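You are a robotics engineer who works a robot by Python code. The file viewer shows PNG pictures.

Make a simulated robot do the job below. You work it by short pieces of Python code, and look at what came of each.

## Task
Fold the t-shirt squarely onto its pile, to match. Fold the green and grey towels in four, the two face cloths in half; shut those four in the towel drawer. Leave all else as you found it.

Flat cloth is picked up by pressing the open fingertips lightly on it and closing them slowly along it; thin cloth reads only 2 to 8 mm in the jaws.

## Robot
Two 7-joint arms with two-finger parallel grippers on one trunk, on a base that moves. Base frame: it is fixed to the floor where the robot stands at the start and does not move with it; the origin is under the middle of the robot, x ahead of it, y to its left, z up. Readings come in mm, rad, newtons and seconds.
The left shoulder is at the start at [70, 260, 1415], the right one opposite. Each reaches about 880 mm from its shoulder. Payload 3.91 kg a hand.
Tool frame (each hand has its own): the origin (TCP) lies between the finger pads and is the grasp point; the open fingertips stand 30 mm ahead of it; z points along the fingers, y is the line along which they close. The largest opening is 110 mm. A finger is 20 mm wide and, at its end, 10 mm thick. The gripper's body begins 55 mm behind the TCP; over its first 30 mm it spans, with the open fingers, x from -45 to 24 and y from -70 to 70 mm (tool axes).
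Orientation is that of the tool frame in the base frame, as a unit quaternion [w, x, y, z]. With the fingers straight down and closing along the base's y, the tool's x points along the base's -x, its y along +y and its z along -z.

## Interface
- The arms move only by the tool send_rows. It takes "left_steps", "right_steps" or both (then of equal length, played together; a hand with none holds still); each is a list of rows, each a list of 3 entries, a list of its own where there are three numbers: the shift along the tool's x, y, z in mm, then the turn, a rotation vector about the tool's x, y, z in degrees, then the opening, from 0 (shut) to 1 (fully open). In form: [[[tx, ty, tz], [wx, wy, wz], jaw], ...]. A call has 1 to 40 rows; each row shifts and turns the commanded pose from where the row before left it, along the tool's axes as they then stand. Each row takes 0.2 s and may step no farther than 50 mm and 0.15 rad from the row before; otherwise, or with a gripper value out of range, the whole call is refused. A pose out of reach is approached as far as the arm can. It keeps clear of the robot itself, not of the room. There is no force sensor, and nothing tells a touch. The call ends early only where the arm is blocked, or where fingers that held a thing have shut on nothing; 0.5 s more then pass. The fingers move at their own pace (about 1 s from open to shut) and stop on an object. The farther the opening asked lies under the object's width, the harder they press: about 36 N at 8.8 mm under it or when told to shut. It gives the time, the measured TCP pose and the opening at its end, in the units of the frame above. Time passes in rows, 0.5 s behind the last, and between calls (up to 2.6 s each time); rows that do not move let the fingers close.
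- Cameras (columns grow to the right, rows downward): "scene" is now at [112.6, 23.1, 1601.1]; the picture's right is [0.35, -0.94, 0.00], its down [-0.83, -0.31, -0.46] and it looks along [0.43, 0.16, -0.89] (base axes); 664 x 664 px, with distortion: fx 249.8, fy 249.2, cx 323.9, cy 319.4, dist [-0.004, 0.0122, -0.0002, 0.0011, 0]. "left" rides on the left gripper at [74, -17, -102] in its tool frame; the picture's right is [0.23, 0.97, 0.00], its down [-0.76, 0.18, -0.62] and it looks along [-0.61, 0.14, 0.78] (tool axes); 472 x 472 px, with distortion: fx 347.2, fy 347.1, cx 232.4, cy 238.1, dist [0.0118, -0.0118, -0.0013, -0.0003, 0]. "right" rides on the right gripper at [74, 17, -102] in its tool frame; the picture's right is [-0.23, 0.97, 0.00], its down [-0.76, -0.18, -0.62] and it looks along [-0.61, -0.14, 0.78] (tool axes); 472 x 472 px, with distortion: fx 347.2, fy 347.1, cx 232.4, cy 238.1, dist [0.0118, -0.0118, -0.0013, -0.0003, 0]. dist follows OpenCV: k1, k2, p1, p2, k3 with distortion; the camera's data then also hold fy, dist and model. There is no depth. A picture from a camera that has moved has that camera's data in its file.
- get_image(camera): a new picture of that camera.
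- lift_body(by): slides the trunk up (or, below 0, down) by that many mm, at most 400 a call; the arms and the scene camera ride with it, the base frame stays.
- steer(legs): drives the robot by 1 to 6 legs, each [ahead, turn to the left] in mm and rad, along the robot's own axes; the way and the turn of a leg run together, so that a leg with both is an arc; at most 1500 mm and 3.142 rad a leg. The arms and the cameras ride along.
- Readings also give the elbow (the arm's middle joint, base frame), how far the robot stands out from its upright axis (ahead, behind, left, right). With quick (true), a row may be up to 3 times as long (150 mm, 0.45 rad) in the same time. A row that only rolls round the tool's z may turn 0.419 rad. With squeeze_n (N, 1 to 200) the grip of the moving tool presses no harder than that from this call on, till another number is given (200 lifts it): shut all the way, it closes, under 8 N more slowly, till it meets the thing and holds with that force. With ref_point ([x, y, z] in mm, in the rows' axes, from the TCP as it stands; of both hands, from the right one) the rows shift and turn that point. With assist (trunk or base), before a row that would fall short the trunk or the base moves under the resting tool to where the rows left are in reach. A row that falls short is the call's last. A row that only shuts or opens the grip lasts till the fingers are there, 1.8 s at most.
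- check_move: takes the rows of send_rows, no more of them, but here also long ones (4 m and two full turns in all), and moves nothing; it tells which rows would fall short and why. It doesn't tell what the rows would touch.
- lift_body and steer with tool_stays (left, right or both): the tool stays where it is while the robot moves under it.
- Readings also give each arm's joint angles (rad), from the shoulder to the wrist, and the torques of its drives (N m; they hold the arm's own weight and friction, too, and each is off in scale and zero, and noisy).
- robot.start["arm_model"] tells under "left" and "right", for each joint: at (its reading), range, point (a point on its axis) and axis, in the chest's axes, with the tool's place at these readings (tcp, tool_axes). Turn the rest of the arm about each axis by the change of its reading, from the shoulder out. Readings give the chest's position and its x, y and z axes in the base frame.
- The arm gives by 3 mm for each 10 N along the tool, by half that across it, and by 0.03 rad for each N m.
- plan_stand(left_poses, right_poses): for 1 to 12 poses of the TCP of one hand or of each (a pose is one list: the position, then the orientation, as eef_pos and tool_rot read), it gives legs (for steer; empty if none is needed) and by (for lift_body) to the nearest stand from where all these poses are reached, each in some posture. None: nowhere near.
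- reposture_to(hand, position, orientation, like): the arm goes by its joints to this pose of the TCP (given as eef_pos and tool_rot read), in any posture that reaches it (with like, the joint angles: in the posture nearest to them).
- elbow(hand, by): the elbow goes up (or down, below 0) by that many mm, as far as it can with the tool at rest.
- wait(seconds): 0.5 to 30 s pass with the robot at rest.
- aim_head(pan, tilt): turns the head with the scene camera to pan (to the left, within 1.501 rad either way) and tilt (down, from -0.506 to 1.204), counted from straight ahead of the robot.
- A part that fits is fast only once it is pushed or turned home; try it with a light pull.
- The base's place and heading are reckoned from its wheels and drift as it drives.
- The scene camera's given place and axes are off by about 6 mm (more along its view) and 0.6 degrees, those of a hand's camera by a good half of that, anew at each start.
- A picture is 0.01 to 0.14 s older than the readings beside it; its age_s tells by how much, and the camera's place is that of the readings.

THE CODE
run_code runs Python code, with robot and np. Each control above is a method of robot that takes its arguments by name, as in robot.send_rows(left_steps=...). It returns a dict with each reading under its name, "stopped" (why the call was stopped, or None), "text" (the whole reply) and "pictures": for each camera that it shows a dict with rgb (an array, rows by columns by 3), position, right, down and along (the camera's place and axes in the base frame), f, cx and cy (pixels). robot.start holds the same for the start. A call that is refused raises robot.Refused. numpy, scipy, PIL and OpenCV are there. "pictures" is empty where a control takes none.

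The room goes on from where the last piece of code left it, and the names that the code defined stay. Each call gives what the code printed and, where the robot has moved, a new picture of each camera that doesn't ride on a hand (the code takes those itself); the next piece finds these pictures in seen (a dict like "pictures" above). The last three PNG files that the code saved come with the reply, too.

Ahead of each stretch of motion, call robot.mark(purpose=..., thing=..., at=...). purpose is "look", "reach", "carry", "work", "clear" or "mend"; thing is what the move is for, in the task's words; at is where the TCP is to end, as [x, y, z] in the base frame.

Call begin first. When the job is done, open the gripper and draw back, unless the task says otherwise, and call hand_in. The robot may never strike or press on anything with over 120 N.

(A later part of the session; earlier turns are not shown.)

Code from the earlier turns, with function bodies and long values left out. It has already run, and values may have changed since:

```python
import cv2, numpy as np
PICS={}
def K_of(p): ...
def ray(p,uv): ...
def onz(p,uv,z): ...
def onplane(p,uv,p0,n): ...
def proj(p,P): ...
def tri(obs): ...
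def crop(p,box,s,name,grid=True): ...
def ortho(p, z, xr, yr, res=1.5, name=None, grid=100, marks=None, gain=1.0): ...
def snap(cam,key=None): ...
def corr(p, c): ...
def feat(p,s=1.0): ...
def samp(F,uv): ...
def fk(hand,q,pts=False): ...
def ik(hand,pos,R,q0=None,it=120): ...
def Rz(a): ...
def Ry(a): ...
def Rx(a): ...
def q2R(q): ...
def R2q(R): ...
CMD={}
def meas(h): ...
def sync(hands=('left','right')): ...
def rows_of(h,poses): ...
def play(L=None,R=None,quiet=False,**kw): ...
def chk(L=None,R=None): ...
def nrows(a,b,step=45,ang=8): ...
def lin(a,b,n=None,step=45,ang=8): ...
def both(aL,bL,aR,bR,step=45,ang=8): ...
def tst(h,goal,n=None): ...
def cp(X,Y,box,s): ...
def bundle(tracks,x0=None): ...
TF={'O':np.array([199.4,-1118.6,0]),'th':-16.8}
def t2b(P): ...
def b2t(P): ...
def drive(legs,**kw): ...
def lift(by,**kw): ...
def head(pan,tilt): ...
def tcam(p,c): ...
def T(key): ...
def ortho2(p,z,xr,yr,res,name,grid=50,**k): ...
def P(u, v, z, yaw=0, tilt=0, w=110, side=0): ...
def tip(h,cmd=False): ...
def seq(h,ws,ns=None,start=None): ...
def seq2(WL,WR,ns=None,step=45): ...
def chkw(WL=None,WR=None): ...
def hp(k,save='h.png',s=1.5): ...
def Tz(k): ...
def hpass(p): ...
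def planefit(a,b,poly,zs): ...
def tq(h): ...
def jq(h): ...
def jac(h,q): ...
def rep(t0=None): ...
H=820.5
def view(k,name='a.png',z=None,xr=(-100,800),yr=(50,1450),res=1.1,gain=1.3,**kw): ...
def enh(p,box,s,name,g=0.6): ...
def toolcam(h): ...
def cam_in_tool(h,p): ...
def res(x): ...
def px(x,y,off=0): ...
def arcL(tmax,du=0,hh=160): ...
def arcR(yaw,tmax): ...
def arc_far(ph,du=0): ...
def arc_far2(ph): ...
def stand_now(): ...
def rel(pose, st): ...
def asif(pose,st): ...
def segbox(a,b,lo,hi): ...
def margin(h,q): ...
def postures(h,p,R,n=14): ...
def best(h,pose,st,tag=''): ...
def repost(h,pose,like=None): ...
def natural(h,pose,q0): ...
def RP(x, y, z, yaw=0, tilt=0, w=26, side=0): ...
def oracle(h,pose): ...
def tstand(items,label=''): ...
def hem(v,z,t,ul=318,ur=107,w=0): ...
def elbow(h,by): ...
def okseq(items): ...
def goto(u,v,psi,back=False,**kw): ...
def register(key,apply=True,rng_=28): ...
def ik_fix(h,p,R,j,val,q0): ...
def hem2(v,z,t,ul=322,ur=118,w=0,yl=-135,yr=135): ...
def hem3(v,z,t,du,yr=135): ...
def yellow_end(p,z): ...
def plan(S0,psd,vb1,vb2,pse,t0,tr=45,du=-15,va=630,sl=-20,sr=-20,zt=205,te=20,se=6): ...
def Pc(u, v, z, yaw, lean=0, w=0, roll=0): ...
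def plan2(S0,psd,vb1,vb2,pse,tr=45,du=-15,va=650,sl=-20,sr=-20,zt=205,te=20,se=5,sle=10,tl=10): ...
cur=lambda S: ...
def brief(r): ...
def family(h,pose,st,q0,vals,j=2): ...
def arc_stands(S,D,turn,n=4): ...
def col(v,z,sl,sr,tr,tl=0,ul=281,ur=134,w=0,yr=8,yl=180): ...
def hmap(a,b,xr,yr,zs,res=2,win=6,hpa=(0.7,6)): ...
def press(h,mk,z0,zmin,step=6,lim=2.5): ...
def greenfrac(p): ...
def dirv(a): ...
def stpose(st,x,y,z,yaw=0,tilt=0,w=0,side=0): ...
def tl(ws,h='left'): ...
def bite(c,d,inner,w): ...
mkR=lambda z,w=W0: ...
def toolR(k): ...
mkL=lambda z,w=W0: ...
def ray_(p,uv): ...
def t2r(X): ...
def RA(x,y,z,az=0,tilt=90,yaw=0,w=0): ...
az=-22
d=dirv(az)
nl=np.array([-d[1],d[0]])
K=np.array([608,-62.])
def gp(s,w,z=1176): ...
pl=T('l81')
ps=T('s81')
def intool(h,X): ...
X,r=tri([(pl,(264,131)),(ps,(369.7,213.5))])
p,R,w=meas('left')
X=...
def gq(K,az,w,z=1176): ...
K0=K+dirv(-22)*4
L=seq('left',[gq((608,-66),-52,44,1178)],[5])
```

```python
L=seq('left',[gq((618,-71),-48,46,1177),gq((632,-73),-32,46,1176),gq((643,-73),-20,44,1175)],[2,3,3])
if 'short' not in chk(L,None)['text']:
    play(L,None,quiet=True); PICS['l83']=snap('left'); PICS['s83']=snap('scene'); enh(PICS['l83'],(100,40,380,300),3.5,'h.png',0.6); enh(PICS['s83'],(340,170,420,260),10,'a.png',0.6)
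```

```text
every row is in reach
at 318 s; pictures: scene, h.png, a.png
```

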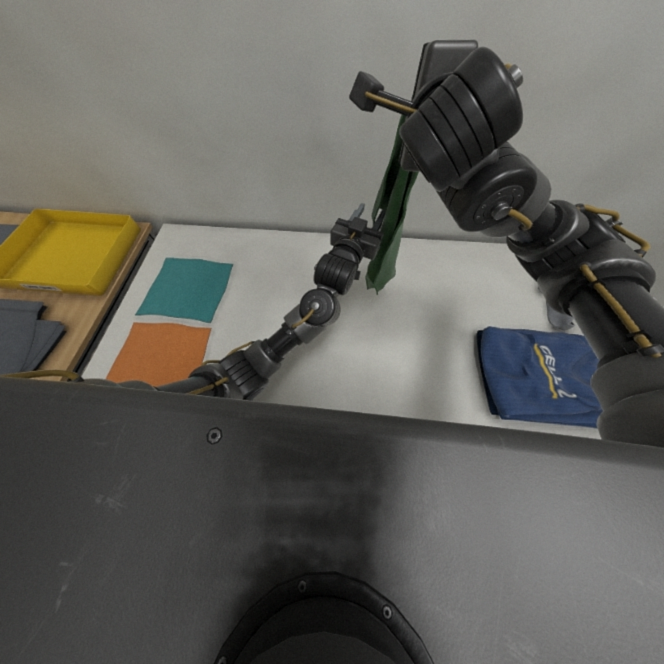

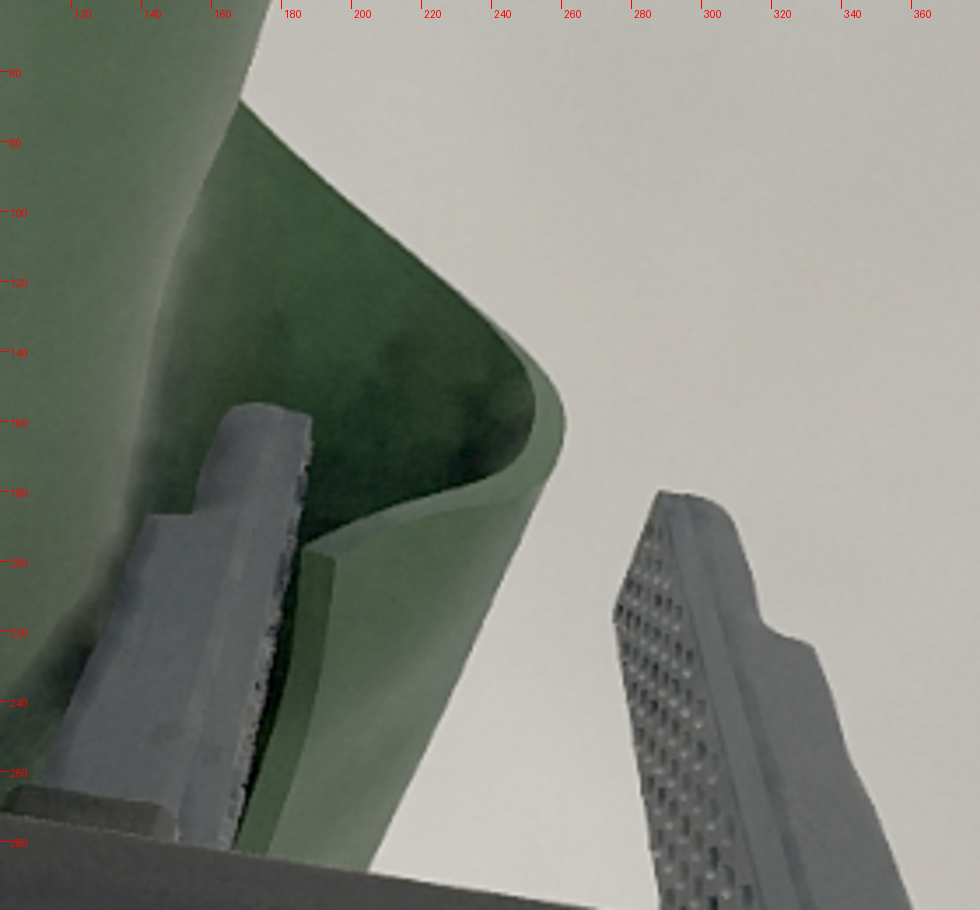

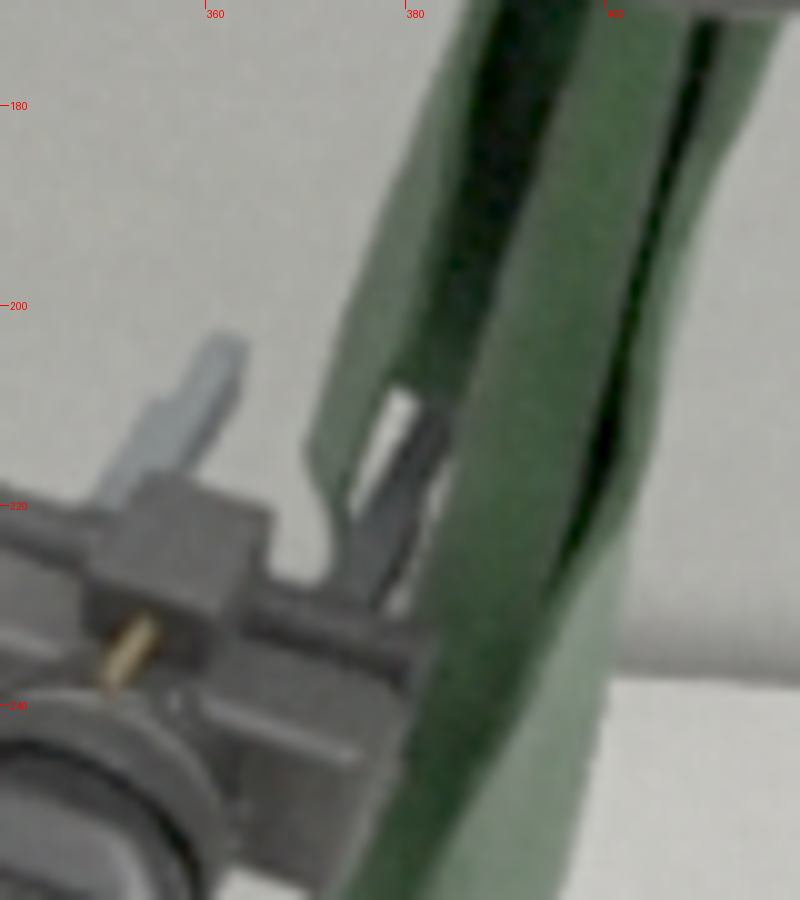

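```python
c=CMD['left']
L=seq('left',[(c[0],c[1],0.2),(c[0],c[1],0.0)],[1,1])
play(L,None,quiet=True); rep(); PICS['l84']=snap('left'); enh(PICS['l84'],(100,40,380,300),3.5,'h.png',0.6)
print(intool('left',onz(T('l83'),(190,197),1161)[0]), t2r(tip('left')),t2r(tip('right')), np.linalg.norm(tip('left')-tip('right')))
```

```text
left cmd [ 489.8  886.9 1175. ] err [-1.4  0.3 -0.7] w 2.9 tq [16.41 -8.46  1.17  7.03  0.11  0.82  0.03]
right cmd [ 428.9  860.1 1410.5] err [-0.5 -0.2  0.7] w 4.7 tq [26.42 -0.61  8.36  1.46  0.4   0.66  0.  ]
[ 13.394 -19.124  -6.026] [ 649.094  -52.072 1174.346] [ 589.465  -80.178 1411.21 ] 245.86606857796352
at 322 s; pictures: scene, h.png
```

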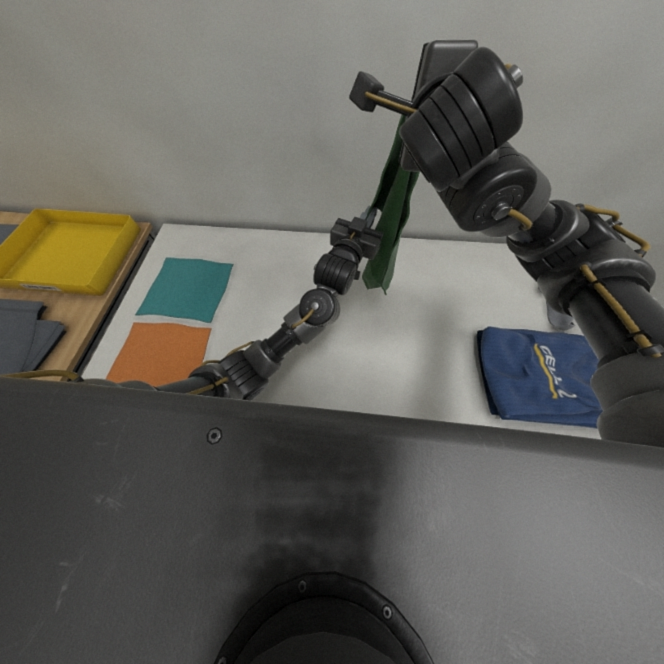

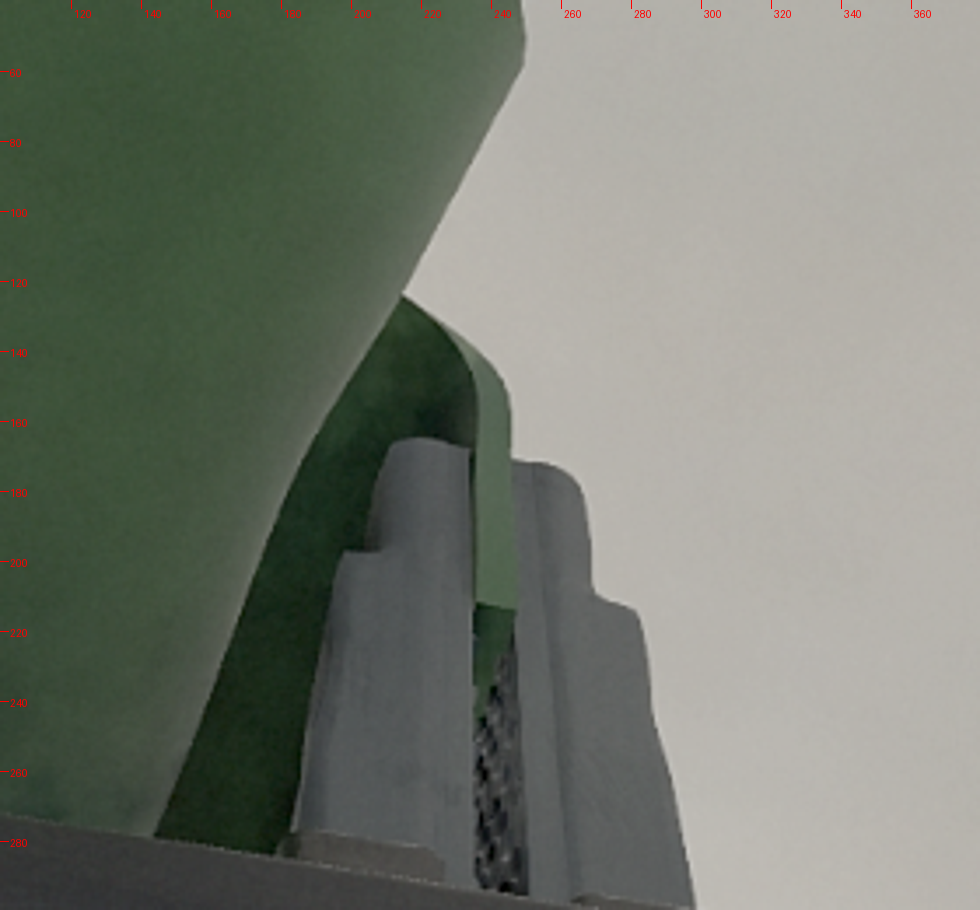

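```python
WL=[];WR=[]
for f in (0.25,0.5,0.75,1.0):
    th=np.radians(7+83*f); Rr=np.array([589,-80,1411.])+f*np.array([-9,-38,-61.]); dx=60*(1-f)
    r=np.sqrt(240**2-dx**2); Lp=Rr+np.array([dx,r*np.sin(th),-r*np.cos(th)])
    WL.append(RA(*Lp,az=-20*(1-f)-5*f,tilt=90-22*f,yaw=-90*f,w=0))
    WR.append(RP(*Rr,-90+15*f,72-4*f,0,side=15*f))
L,R=seq2(WL,WR,step=35); print(len(L))
t=chk(L,R)['text']
if 'short' not in t:
    robot.mark(purpose='work',thing='green towel',at=[float(x) for x in WL[-1][0]])
    play(L,R); hp('85'); PICS['s85']=snap('scene'); enh(PICS['s85'],(200,110,480,350),4,'a.png',0.8)
```

```text
12
left hand would fall short: row 9, 10, 11, 12 (row 9: the arm would meet the robot's body; short by 21.0 mm and 0.122 rad; another posture of the arm reaches the last pose; with assist the robot looks for a place from which the rows are in reach)
at 322 s; pictures: scene
```

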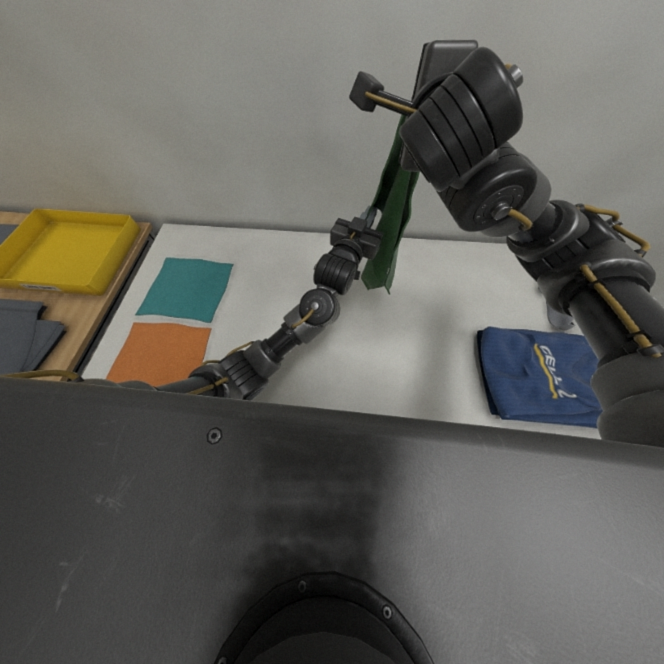

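```python
def swing(xe,tl_,az_e,ze=1350):
    WL=[];WR=[]
    for f in (0.25,0.5,0.75,1.0):
        th=np.radians(7+83*f); Rr=np.array([589,-80,1411.])+f*np.array([xe-589,-38,ze-1411.]); dx=60*(1-f)
        r=np.sqrt(240**2-dx**2); Lp=Rr+np.array([dx,r*np.sin(th),-r*np.cos(th)])
        WL.append(RA(*Lp,az=-20*(1-f)+az_e*f,tilt=90+(tl_-90)*f,yaw=-90*f,w=0))
        WR.append(RP(*Rr,-90+15*f,72-4*f,0,side=15*f))
    return WL,WR
for xe,tl_,az_e in [(580,80,-5),(580,90,-5),(620,70,-5),(620,80,-10),(580,80,-20),(540,90,-15)]:
    WL,WR=swing(xe,tl_,az_e); L,R=seq2(WL,WR,step=35); print(xe,tl_,az_e,end=' '); chk(L,R)
```

```text
580 80 -5 left hand would fall short: row 10, 11, 12 (row 10: the arm would meet the robot's body; short by 9.0 mm and 0.052 rad; another posture of the arm reaches the last pose; with assist the robot looks for a place from which the rows are in reach)
580 90 -5 every row is in reach
620 70 -5 every row is in reach
620 80 -10 left hand would fall short: row 12 (row 12: joint 5 at its end (1 is at the shoulder); short by 19.0 mm and 0.105 rad; another posture of the arm reaches the last pose; with assist the robot looks for a place from which the rows are in reach)
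580 80 -20 every row is in reach
540 90 -15 left hand would fall short: row 12 (row 12: the arm would meet the robot's body; short by 11.0 mm and 0.052 rad; the last pose is in reach with the trunk moved by -150.0 mm; with assist the robot looks for a place from which the rows are in reach)
at 322 s; pictures: scene
```

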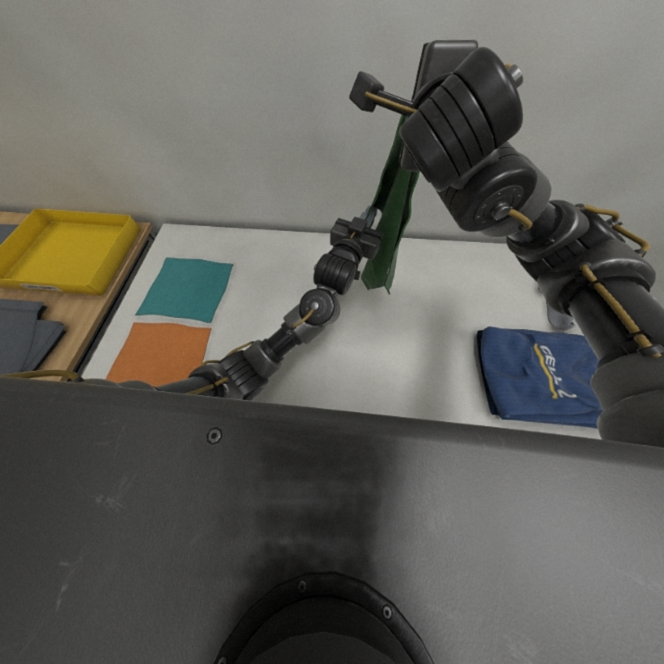

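```python
WL,WR=swing(580,80,-20); L,R=seq2(WL,WR,step=35)
robot.mark(purpose='work',thing='green towel',at=[float(x) for x in WL[-1][0]])
play(L,R); hp('85'); PICS['s85']=snap('scene'); enh(PICS['s85'],(200,110,480,350),4,'a.png',0.8)
```

```text
t=325.6 stopped=None
 left: pos [891.3, -198.9, 1355.2] err [-1.6, 0.6, -0.0] w 2.9 elbow [827.0, 172.0, 1463.0] q [1.726, 0.653, -1.602, 2.407, -1.014, -1.222, 1.061]
 right: pos [818.4, -445.8, 1362.7] err [-1.4, 1.0, 1.8] w 4.7 elbow [574.0, -605.0, 1190.0] q [0.853, 0.302, -0.784, 2.375, 0.686, -1.785, 1.473]
 base [326.0, -167.6, -0.291] chest z 1414.7 out [580.0, 280.0, 530.0, 430.0]
 ** left joints allow a turn about the tool's z of : [4.189, -2.793]
 ** right joints allow a turn about the tool's z of : [1.571, -1.571]
at 326 s; pictures: scene, h.png, a.png
```

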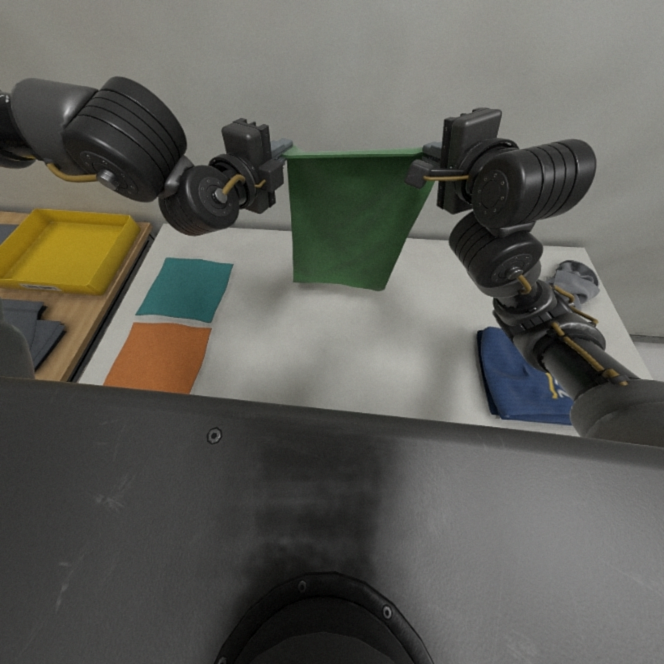

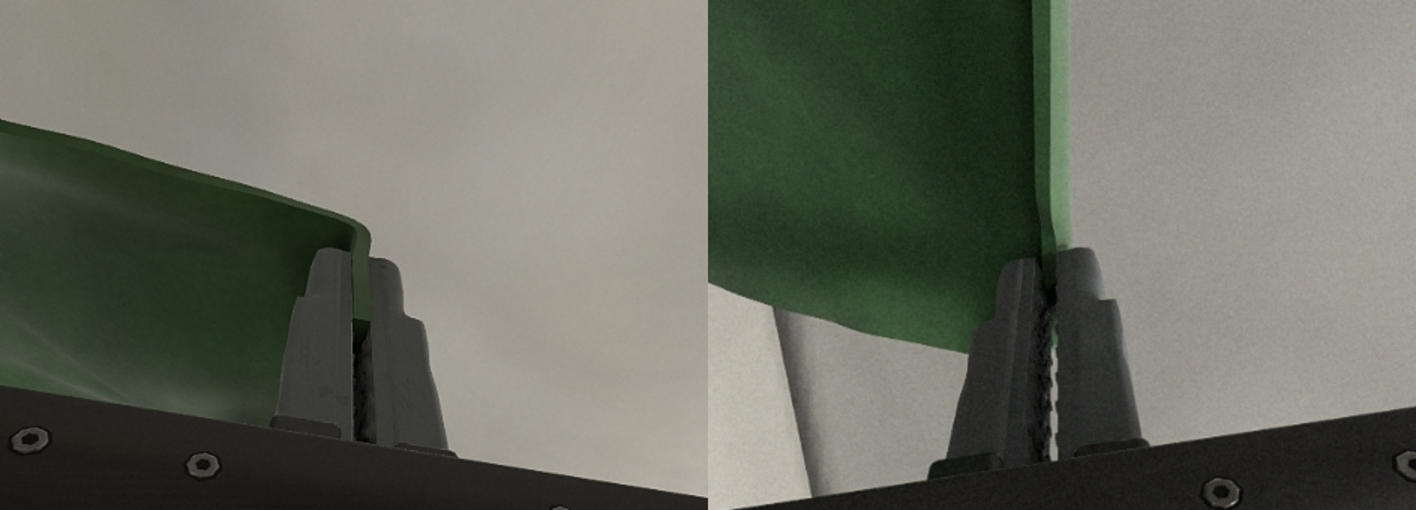

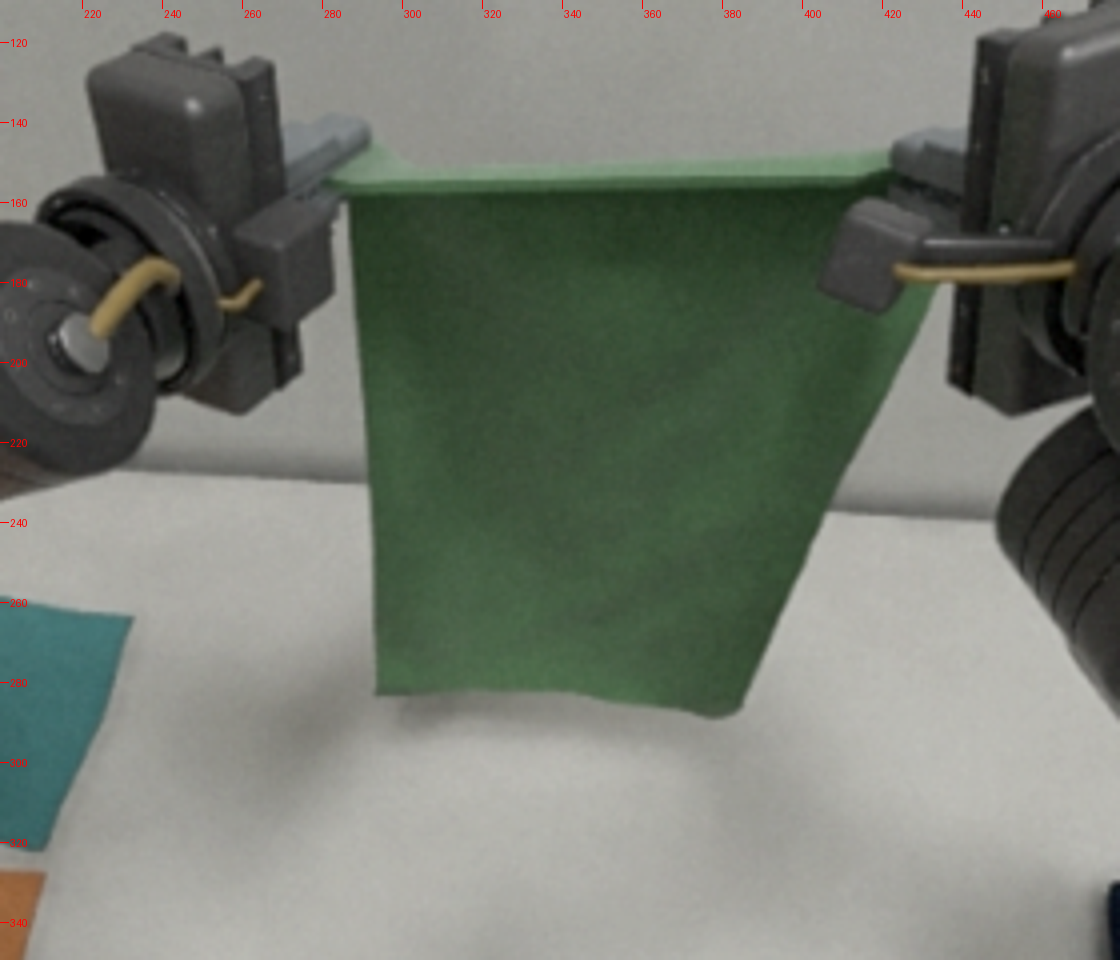

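```python
p=T('s85')
for z in (860,880,900,920): print(z,t2r(onz(p,(293.5,283),z)[0]).round(),t2r(onz(p,(385,287),z)[0]).round())
def ap(x,z,tl_,yl=-90,yr=-90,sr=15,azl=0,hw=120,y0=0):
    return RA(x,y0+hw,H+z,azl,tl_,yl,0),RP(x,y0-hw,H+z,yr,tl_,0,side=sr)
def tpath(ws):
    WL=[a for a,b in ws];WR=[b for a,b in ws]; L,R=seq2(WL,WR,step=35); print(len(L),end=' '); return 'short' not in chk(L,R)['text']
# A: free end far
tpath([ap(560,440,65,azl=-15),ap(480,330,45,azl=-10),ap(400,250,28),ap(330,190,12),ap(400,170,5,yr=-105,sr=5),ap(520,90,0,yr=-125,sr=0),ap(600,10,0,yr=-135,sr=0)])
# B: free end near
tpath([ap(560,500,75,azl=-15),ap(650,400,65,azl=-10),ap(740,290,55),ap(790,220,50),ap(680,130,40,yr=-70,sr=10),ap(560,10,25,yr=-50,sr=0)])
```

```text
860 [624. 180. 860.] [ 639. -146.  860.]
880 [610. 175. 880.] [ 625. -142.  880.]
900 [596. 171. 900.] [ 611. -138.  900.]
920 [583. 166. 920.] [ 597. -134.  920.]
25 right hand would fall short: row 15, 16, 17, 25 (row 15: joint 5, 6 at its end (1 is at the shoulder); short by 27.0 mm and 0.122 rad; another posture of the arm reaches the last pose; with assist the robot looks for a place from which the rows are in reach)
23 left hand would fall short: row 2 (row 2: joint 3 at its end (1 is at the shoulder); short by 10.0 mm and 0.035 rad; another posture of the arm reaches the last pose; with assist the robot looks for a place from which the rows are in reach)
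right hand would fall short: row 5, 6, 7, 8, 9, 10, 11, 12, 13, 14 (row 5: the arm would meet the robot's body; short by 8.0 mm and 0.017 rad; another posture of the arm reaches the last pose; with assist the robot looks for a place from which the rows are in reach)
at 329 s; pictures: scene
```

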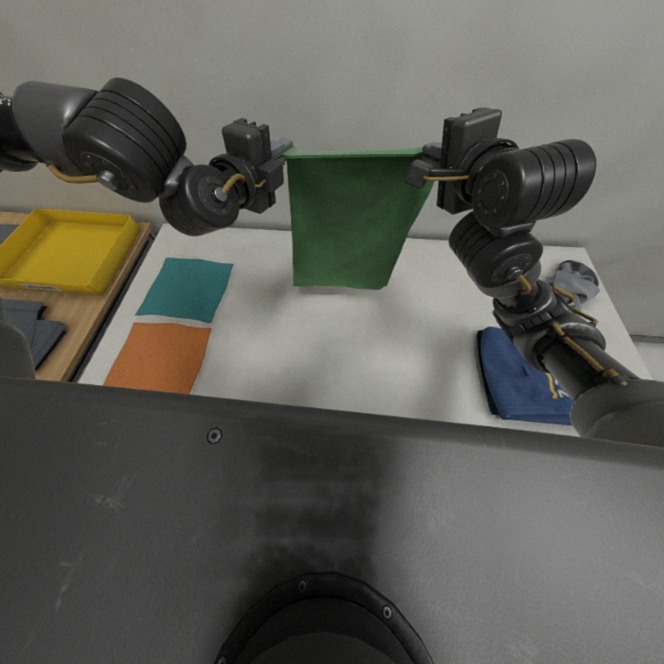

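```python
def pathA(t3,sr3,t4):
    return [ap(600,470,72,azl=-18),ap(490,335,47,azl=-10),ap(400,235,30),ap(320,165,t3,sr=sr3),ap(390,150,t4,yr=-100,sr=5),ap(490,95,5,yr=-120,sr=0),ap(560,40,0,yr=-130,sr=0),ap(580,10,0,yr=-135,sr=0)]
for a in [(20,15,15),(20,5,15),(25,10,20),(15,0,12)]:
    print(a,end=' '); tpath(pathA(*a))
```

```text
(20, 15, 15) 26 every row is in reach
(20, 5, 15) 26 every row is in reach
(25, 10, 20) 26 every row is in reach
(15, 0, 12) 26 right hand would fall short: row 25 (row 25: the arm would meet the robot's body; short by 14.0 mm and 0.035 rad; another posture of the arm reaches the last pose; with assist the robot looks for a place from which the rows are in reach)
at 330 s; pictures: scene
```

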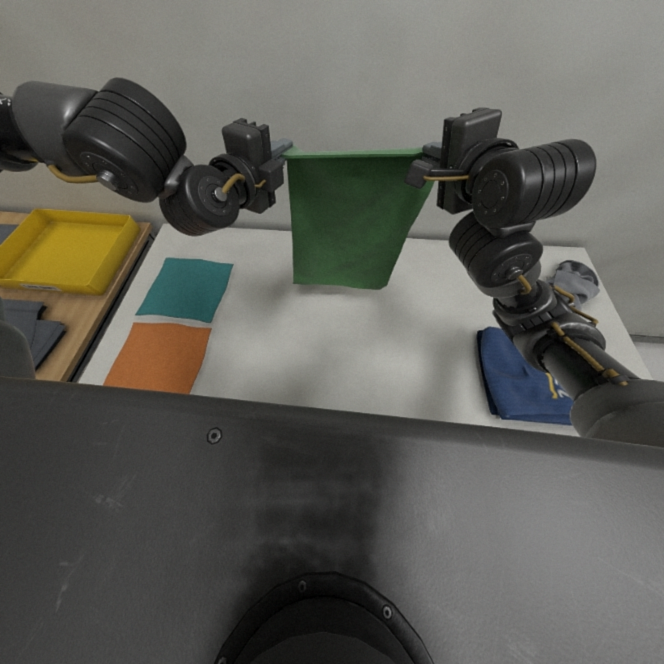

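```python
ws=[ap(605,490,73,azl=-18),ap(490,345,48,azl=-10),ap(400,240,31),ap(320,165,22,sr=12)]
WL=[a for a,b in ws];WR=[b for a,b in ws]; L,R=seq2(WL,WR,step=35)
if 'short' not in chk(L,R)['text']:
    robot.mark(purpose='work',thing='green towel',at=[float(x) for x in WL[-1][0]])
    play(L,R); hp('86'); view('86','a.png',xr=(50,650),yr=(650,1300),res=0.6)
```

```text
every row is in reach
t=333.8 stopped=None
 left: pos [655.2, -140.7, 1013.1] err [-1.0, 0.5, -0.2] w 2.9 elbow [756.0, -179.0, 1382.0] q [1.545, -0.363, -2.498, 2.41, -1.342, -0.82, 2.857]
 right: pos [586.3, -377.4, 1013.8] err [0.5, -0.2, 1.1] w 4.3 elbow [323.0, -610.0, 1078.0] q [0.113, 0.529, -1.112, 2.45, 0.513, -1.686, 2.246]
 base [326.0, -167.6, -0.291] chest z 1415.4 out [490.0, 280.0, 330.0, 500.0]
 ** left joints allow a turn about the tool's z of : [5.76, -0.175]
 ** right joints allow a turn about the tool's z of : [1.047, -5.585]
at 335 s; pictures: scene, h.png, a.png
```

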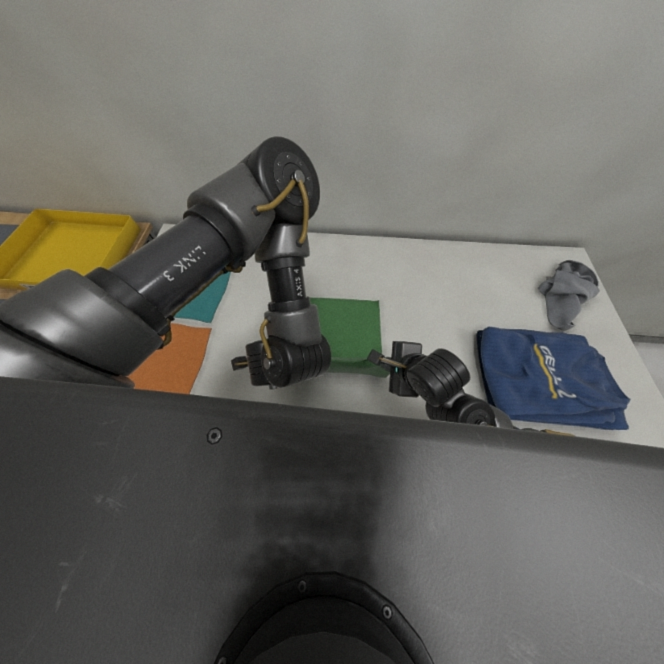

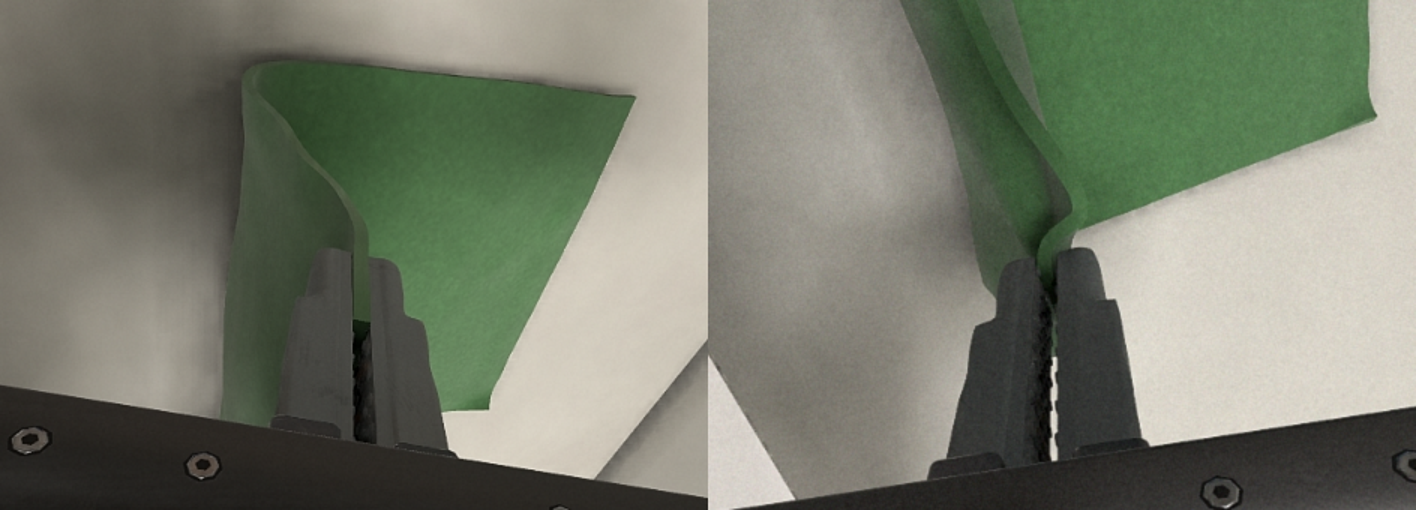

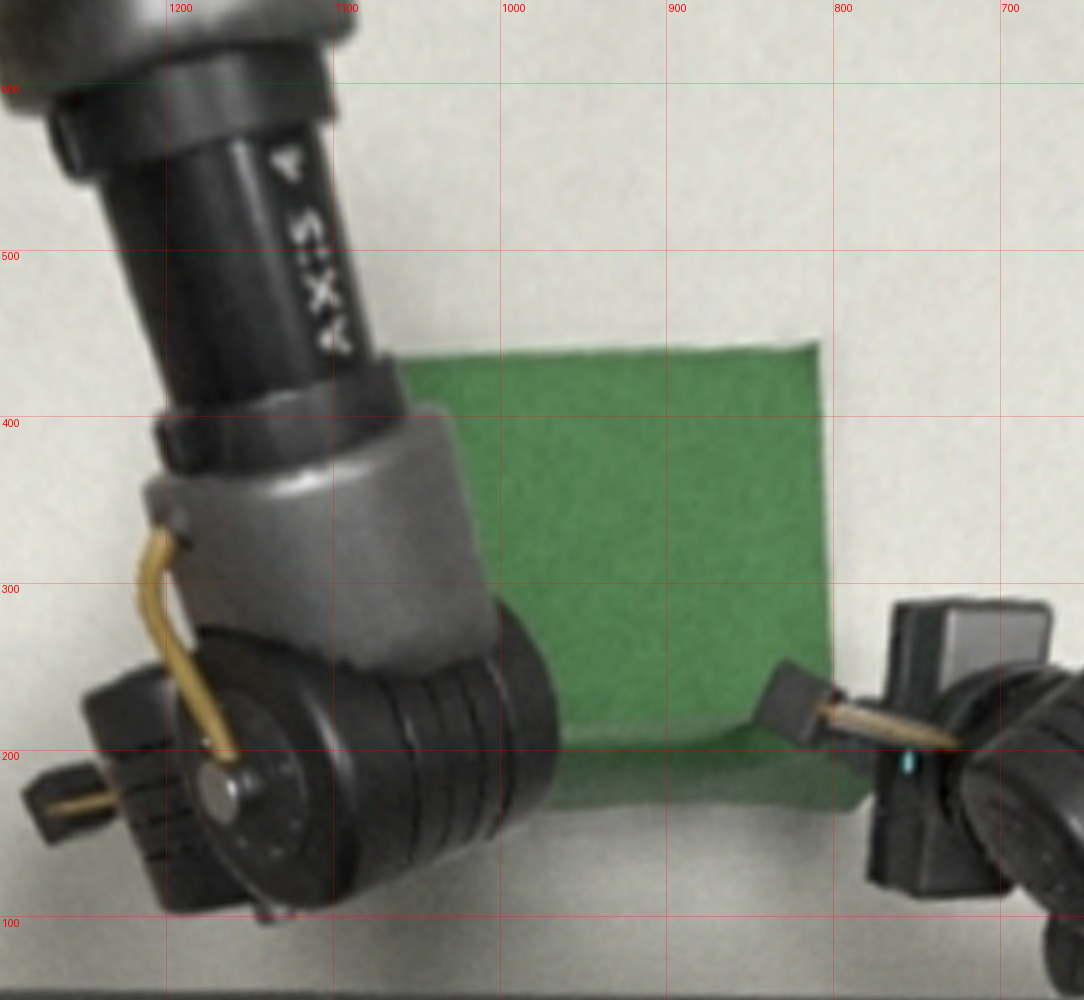

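```python
Dc=onz(T('l86'),px(635,97),H+4)[0]; C1=onz(T('l86'),px(489,409),H+4)[0]; C2=onz(T('r86'),px(1376,117,708),H+6)[0]
print(Dc,C1,C2, t2r(Dc).round(1),t2r(C1).round(1),t2r(C2).round(1))
print('left edge',t2r(onz(T('l86'),px(350,65),H+4)[0]).round(1),'right edge',t2r(onz(T('r86'),px(1080,230,708),H+4)[0]).round(1))
enh(PICS['r86'],(180,130,290,290),6,'a.png',0.55)
def toolpt(k,h,uv,yv=0):
    p=T(k); d=ray(p,uv)[0]; o=intool(h,p['position']); dd=intool(h,p['position']+d)-o; return o+dd*(yv-o[1])/dd[1]
print(toolpt('l86','left',px(361,320)))
```

```text
[ 429.667 1102.118  824.5  ] [449.971 798.501 824.5  ] [440.262 808.115 826.5  ] [587.  162.  824.5] [ 612.  -141.3  824.5] [ 602.2 -131.8  826.5]
left edge [376.8 149.4 824.5] right edge [ 382.  -146.1  824.5]
[10.794  0.    -5.076]
at 335 s; pictures: a.png
```

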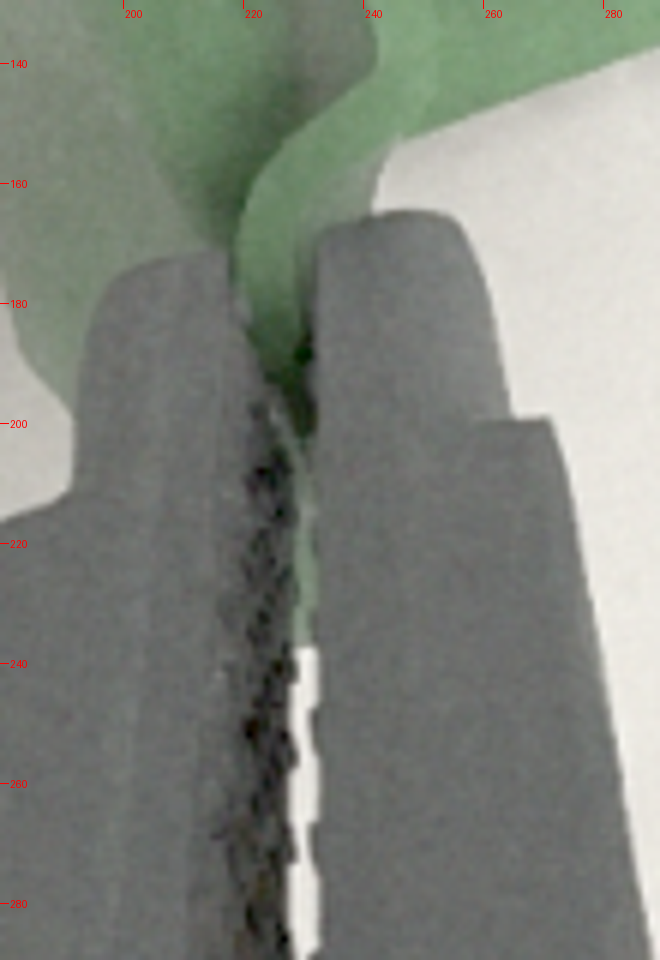

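```python
def fp(xl,yl,xr,yr,z,tl_,tr,yawr,sr): return RA(xl,yl,H+z,0,tl_,-88,0),RP(xr,yr,H+z,yawr,tr,0,side=sr)
ws=[fp(385,128,395,-110,150,15,15,-100,10),fp(470,138,488,-99,100,3,5,-115,12),fp(525,146,548,-89,50,-6,0,-128,18),fp(545,148,570,-86,20,-10,-3,-132,20)]
WL=[a for a,b in ws];WR=[b for a,b in ws]; L,R=seq2(WL,WR,step=30)
if 'short' not in chk(L,R)['text']:
    play(L,R); hp('87'); view('87','a.png',xr=(100,600),yr=(700,1250),res=0.55)
```

```text
right hand would fall short: row 9, 10, 11, 12 (row 9: the arm would meet the robot's body; short by 9.0 mm and 0.035 rad; another posture of the arm reaches the last pose; with assist the robot looks for a place from which the rows are in reach)
at 335 s; pictures: scene
```

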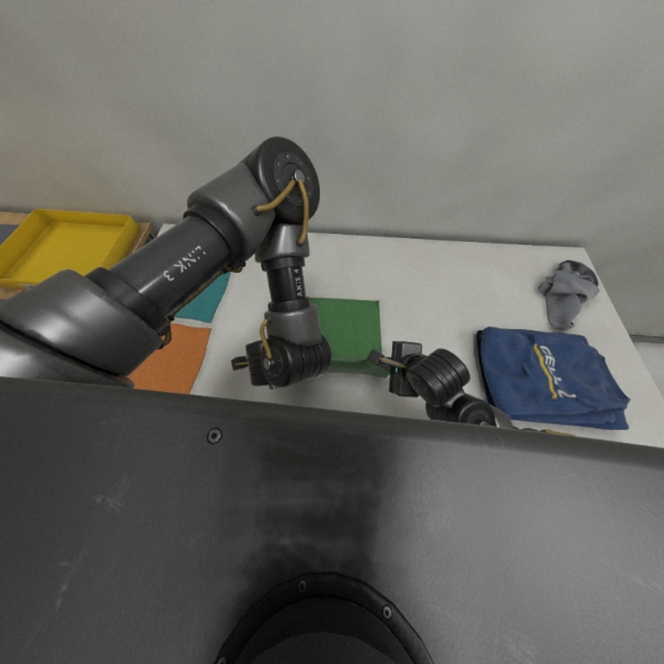

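```python
def fr(x,y,z,t,yaw,s): return RP(x,y,H+z,yaw,t,0,side=s)
best=None
for (t,yaw,s) in [(0,-120,10),(0,-120,20),(0,-110,25),(5,-120,15),(0,-130,30),(0,-135,5),(5,-135,0)]:
    WR=[fr(395,-110,150,15,-100,10),fr(488,-99,100,6,(yaw-100)/2,(s+10)/2),fr(548,-89,50,t+1,yaw+3,s),fr(570,-86,20,t,yaw,s),fr(582,-85,12,t,yaw,s)]
    print(t,yaw,s,end=' '); chk(None,seq('right',WR))
```

```text
0 -120 10 right hand would fall short: row 7, 8, 9 (row 7: the arm would meet the robot's body; short by 33.0 mm and 0.07 rad; another posture of the arm reaches the last pose; with assist the robot looks for a place from which the rows are in reach)
0 -120 20 right hand would fall short: row 7, 8, 9 (row 7: the arm would meet the robot's body; short by 40.0 mm and 0.087 rad; another posture of the arm reaches the last pose; with assist the robot looks for a place from which the rows are in reach)
0 -110 25 right hand would fall short: row 6, 7, 8, 9 (row 6: the arm would meet the robot's body; short by 10.0 mm and 0.017 rad; another posture of the arm reaches the last pose; with assist the robot looks for a place from which the rows are in reach)
5 -120 15 right hand would fall short: row 6, 7, 8, 9 (row 6: the arm would meet the robot's body; short by 10.0 mm and 0.017 rad; another posture of the arm reaches the last pose; with assist the robot looks for a place from which the rows are in reach)
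0 -130 30 right hand would fall short: row 7, 8, 9, 10 (row 7: the arm would meet the robot's body; short by 27.0 mm and 0.105 rad; another posture of the arm reaches the last pose; with assist the robot looks for a place from which the rows are in reach)
0 -135 5 every row is in reach
5 -135 0 every row is in reach
at 335 s; pictures: scene
```

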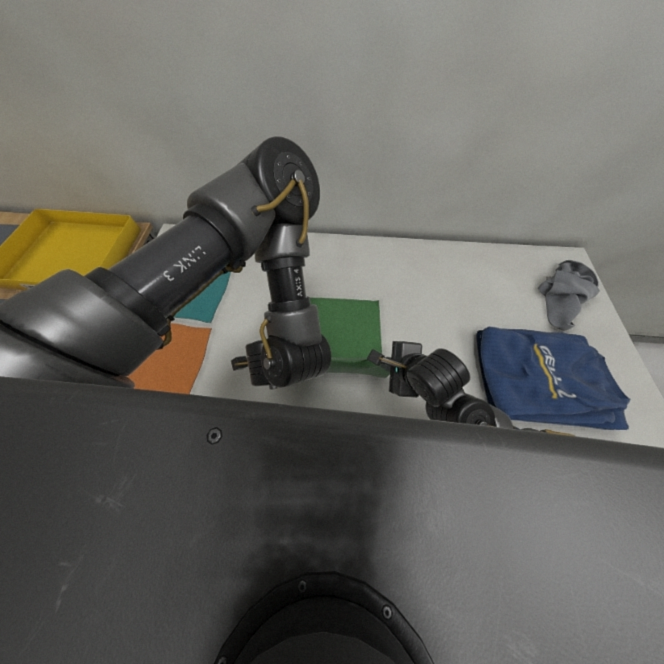

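```python
WL=[RA(385,128,H+150,0,15,-88,0),RA(470,138,H+100,0,3,-88,0),RA(525,146,H+50,0,-6,-88,0),RA(545,148,H+20,0,-10,-88,0)]
WR=[fr(395,-110,150,15,-100,10),fr(488,-99,100,6,-118,7),fr(548,-89,50,1,-132,5),fr(570,-86,20,0,-135,5)]
L,R=seq2(WL,WR,step=35)
if 'short' not in chk(L,R)['text']:
    play(L,R); hp('87'); view('87','a.png',xr=(100,600),yr=(700,1250),res=0.55)
```

```text
every row is in reach
t=339.3 stopped=None
 left: pos [895.0, -183.5, 869.5] err [-0.5, 0.2, -0.5] w 2.9 elbow [795.0, -61.0, 1270.0] q [1.232, -0.007, -2.213, 0.724, -0.998, 0.34, 0.915]
 right: pos [847.0, -416.1, 871.6] err [0.4, -0.1, 1.2] w 4.3 elbow [536.0, -409.0, 1102.0] q [0.49, -0.213, -0.19, 1.019, 0.264, -1.515, 2.363]
 base [326.0, -167.6, -0.291] chest z 1413.3 out [660.0, 280.0, 330.0, 330.0]
 ** left joints allow a turn about the tool's z of : [4.189, -2.793]
 ** right joints allow a turn about the tool's z of : [0.0, -6.283]
at 339 s; pictures: scene, h.png, a.png
```

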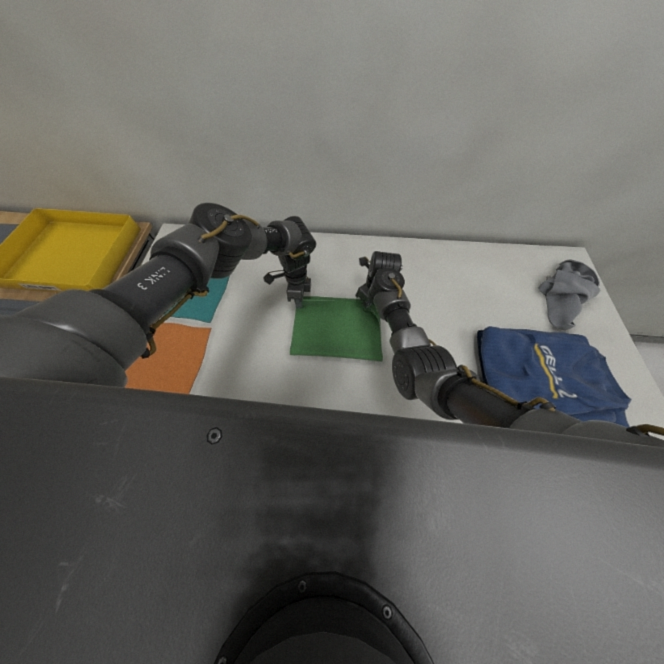

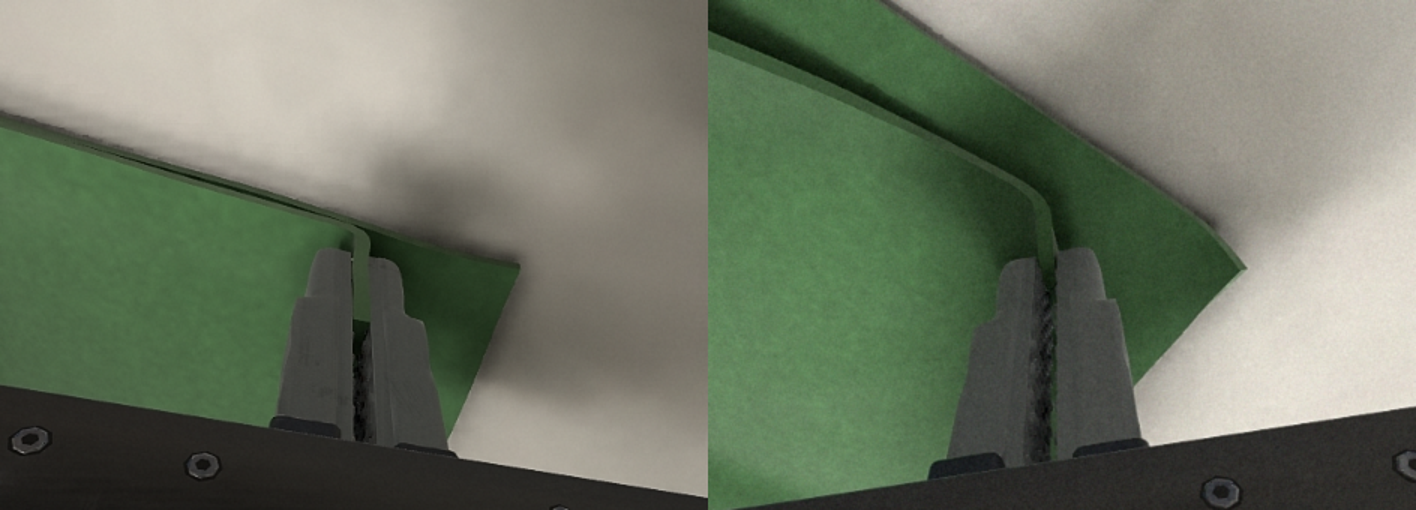

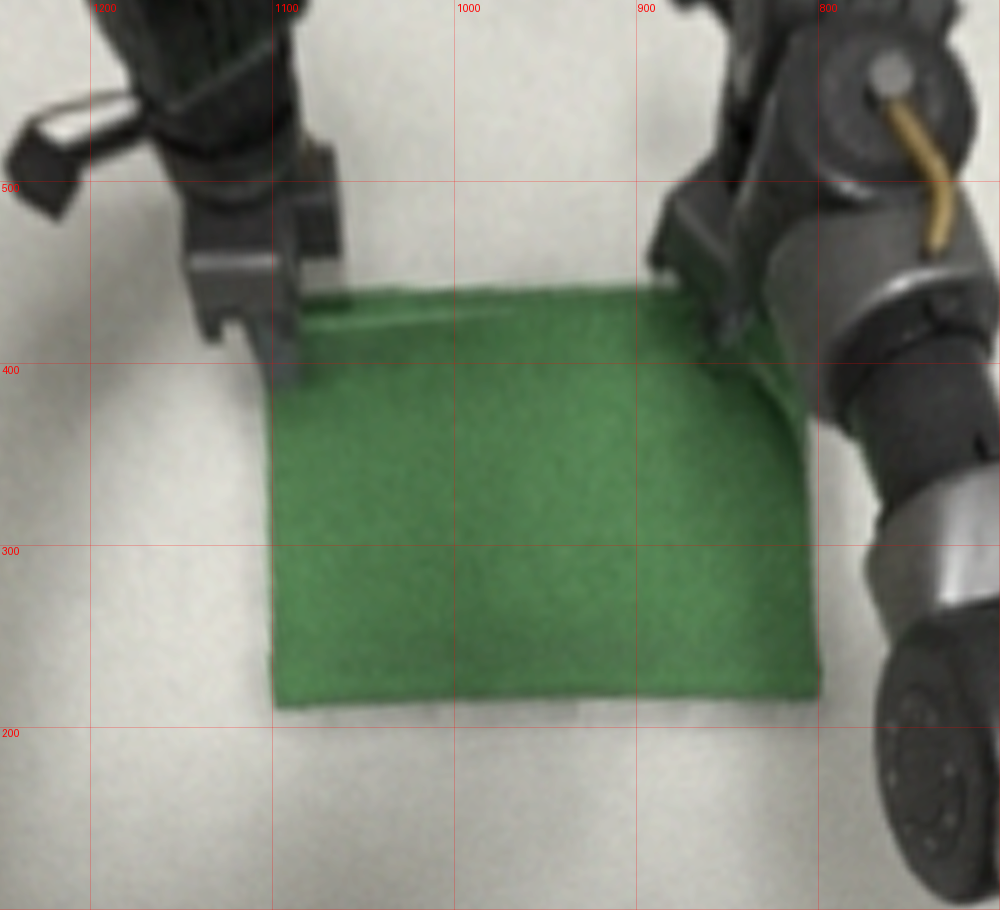

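```python
D2=onz(T('l87'),px(519,265),H+4)[0]; C2=onz(T('r87'),px(1245,268,708),H+6)[0]
print('D',t2r(D2).round(1),'C',t2r(C2).round(1),'tips',t2r(tip('left')).round(1),t2r(tip('right')).round(1))
for q in [(880,0),(1040,105)]: print('lower far edge',t2r(onz(T('r87'),px(*q,708),H+4)[0]).round(1))
for q in [(710,45),(900,118),(1030,190)]:
    for z in (H+10,H+18): print('top edge',z-H,t2r(onz(T('r87'),px(*q,708),z)[0]).round(1),end='; ')
    print()
print('left bend',toolpt('l87','left',px(362,235)))
```

```text
D [591.2 163.1 824.5] C [ 596.4 -133.6  826.5] tips [544.3 148.1 840. ] [570.5 -86.1 841.7]
lower far edge [599.4 -13.1 824.5]
lower far edge [600.7 -57.7 824.5]
top edge 10.0 [568.8  18.4 830.5]; top edge 18.0 [572.3  14.3 838.5]; 
top edge 10.0 [579.3 -28.4 830.5]; top edge 18.0 [582.2 -30.  838.5]; 
top edge 10.0 [582.  -66.5 830.5]; top edge 18.0 [584.7 -65.9 838.5]; 
left bend [12.116  0.    37.117]
at 339 s; pictures: none, as the robot has not moved
```

```python
def openout(pose,w,outdir,dz=0):
    # open to w mm, keeping the inner finger still; outdir: rough robot-frame direction of the outer finger
    p,R,_=pose; n=stand_now(); o=Rz(n[2]+TF['th'])@np.array([outdir[0],outdir[1],0.]); y=R[:,1]*np.sign(R[:,1]@o)
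    return (p+y*(w-4)/2+np.array([0,0,dz]),R,w/110)
l0=RA(549,149,H+13,0,-10,-88,0); r0=fr(577,-86,12,0,-135,5)
WL=[l0,openout(l0,24,(1,0),2),openout(l0,50,(1,0),8),openout(l0,50,(1,0),45)]
WR=[r0,openout(r0,24,(1,-1),0),openout(r0,50,(1,-1),4),openout(r0,50,(1,-1),45)]
L,R=seq2(WL,WR,[2,2,2,2])
if 'short' not in chk(L,R)['text']:
    robot.mark(purpose='clear',thing='green towel',at=[float(x) for x in WL[-1][0]])
    play(L,R); hp('88'); view('88','a.png',xr=(100,600),yr=(700,1250),res=0.55)
```

```text
every row is in reach
t=341.3 stopped=None
 left: pos [920.4, -189.7, 903.8] err [-1.2, -0.1, -0.3] w 50.0 elbow [797.0, -74.0, 1286.0] q [1.276, -0.037, -2.199, 0.63, -1.073, 0.41, 0.838]
 right: pos [864.0, -439.5, 906.0] err [-0.2, -1.3, 0.0] w 50.4 elbow [552.0, -422.0, 1114.0] q [0.55, -0.195, -0.162, 1.044, 0.272, -1.597, 2.327]
 base [326.0, -167.6, -0.291] chest z 1413.3 out [680.0, 280.0, 330.0, 330.0]
 ** left joints allow a turn about the tool's z of : [4.189, -2.443]
 ** right joints allow a turn about the tool's z of : [1.047, -6.283]
at 341 s; pictures: scene, h.png, a.png
```

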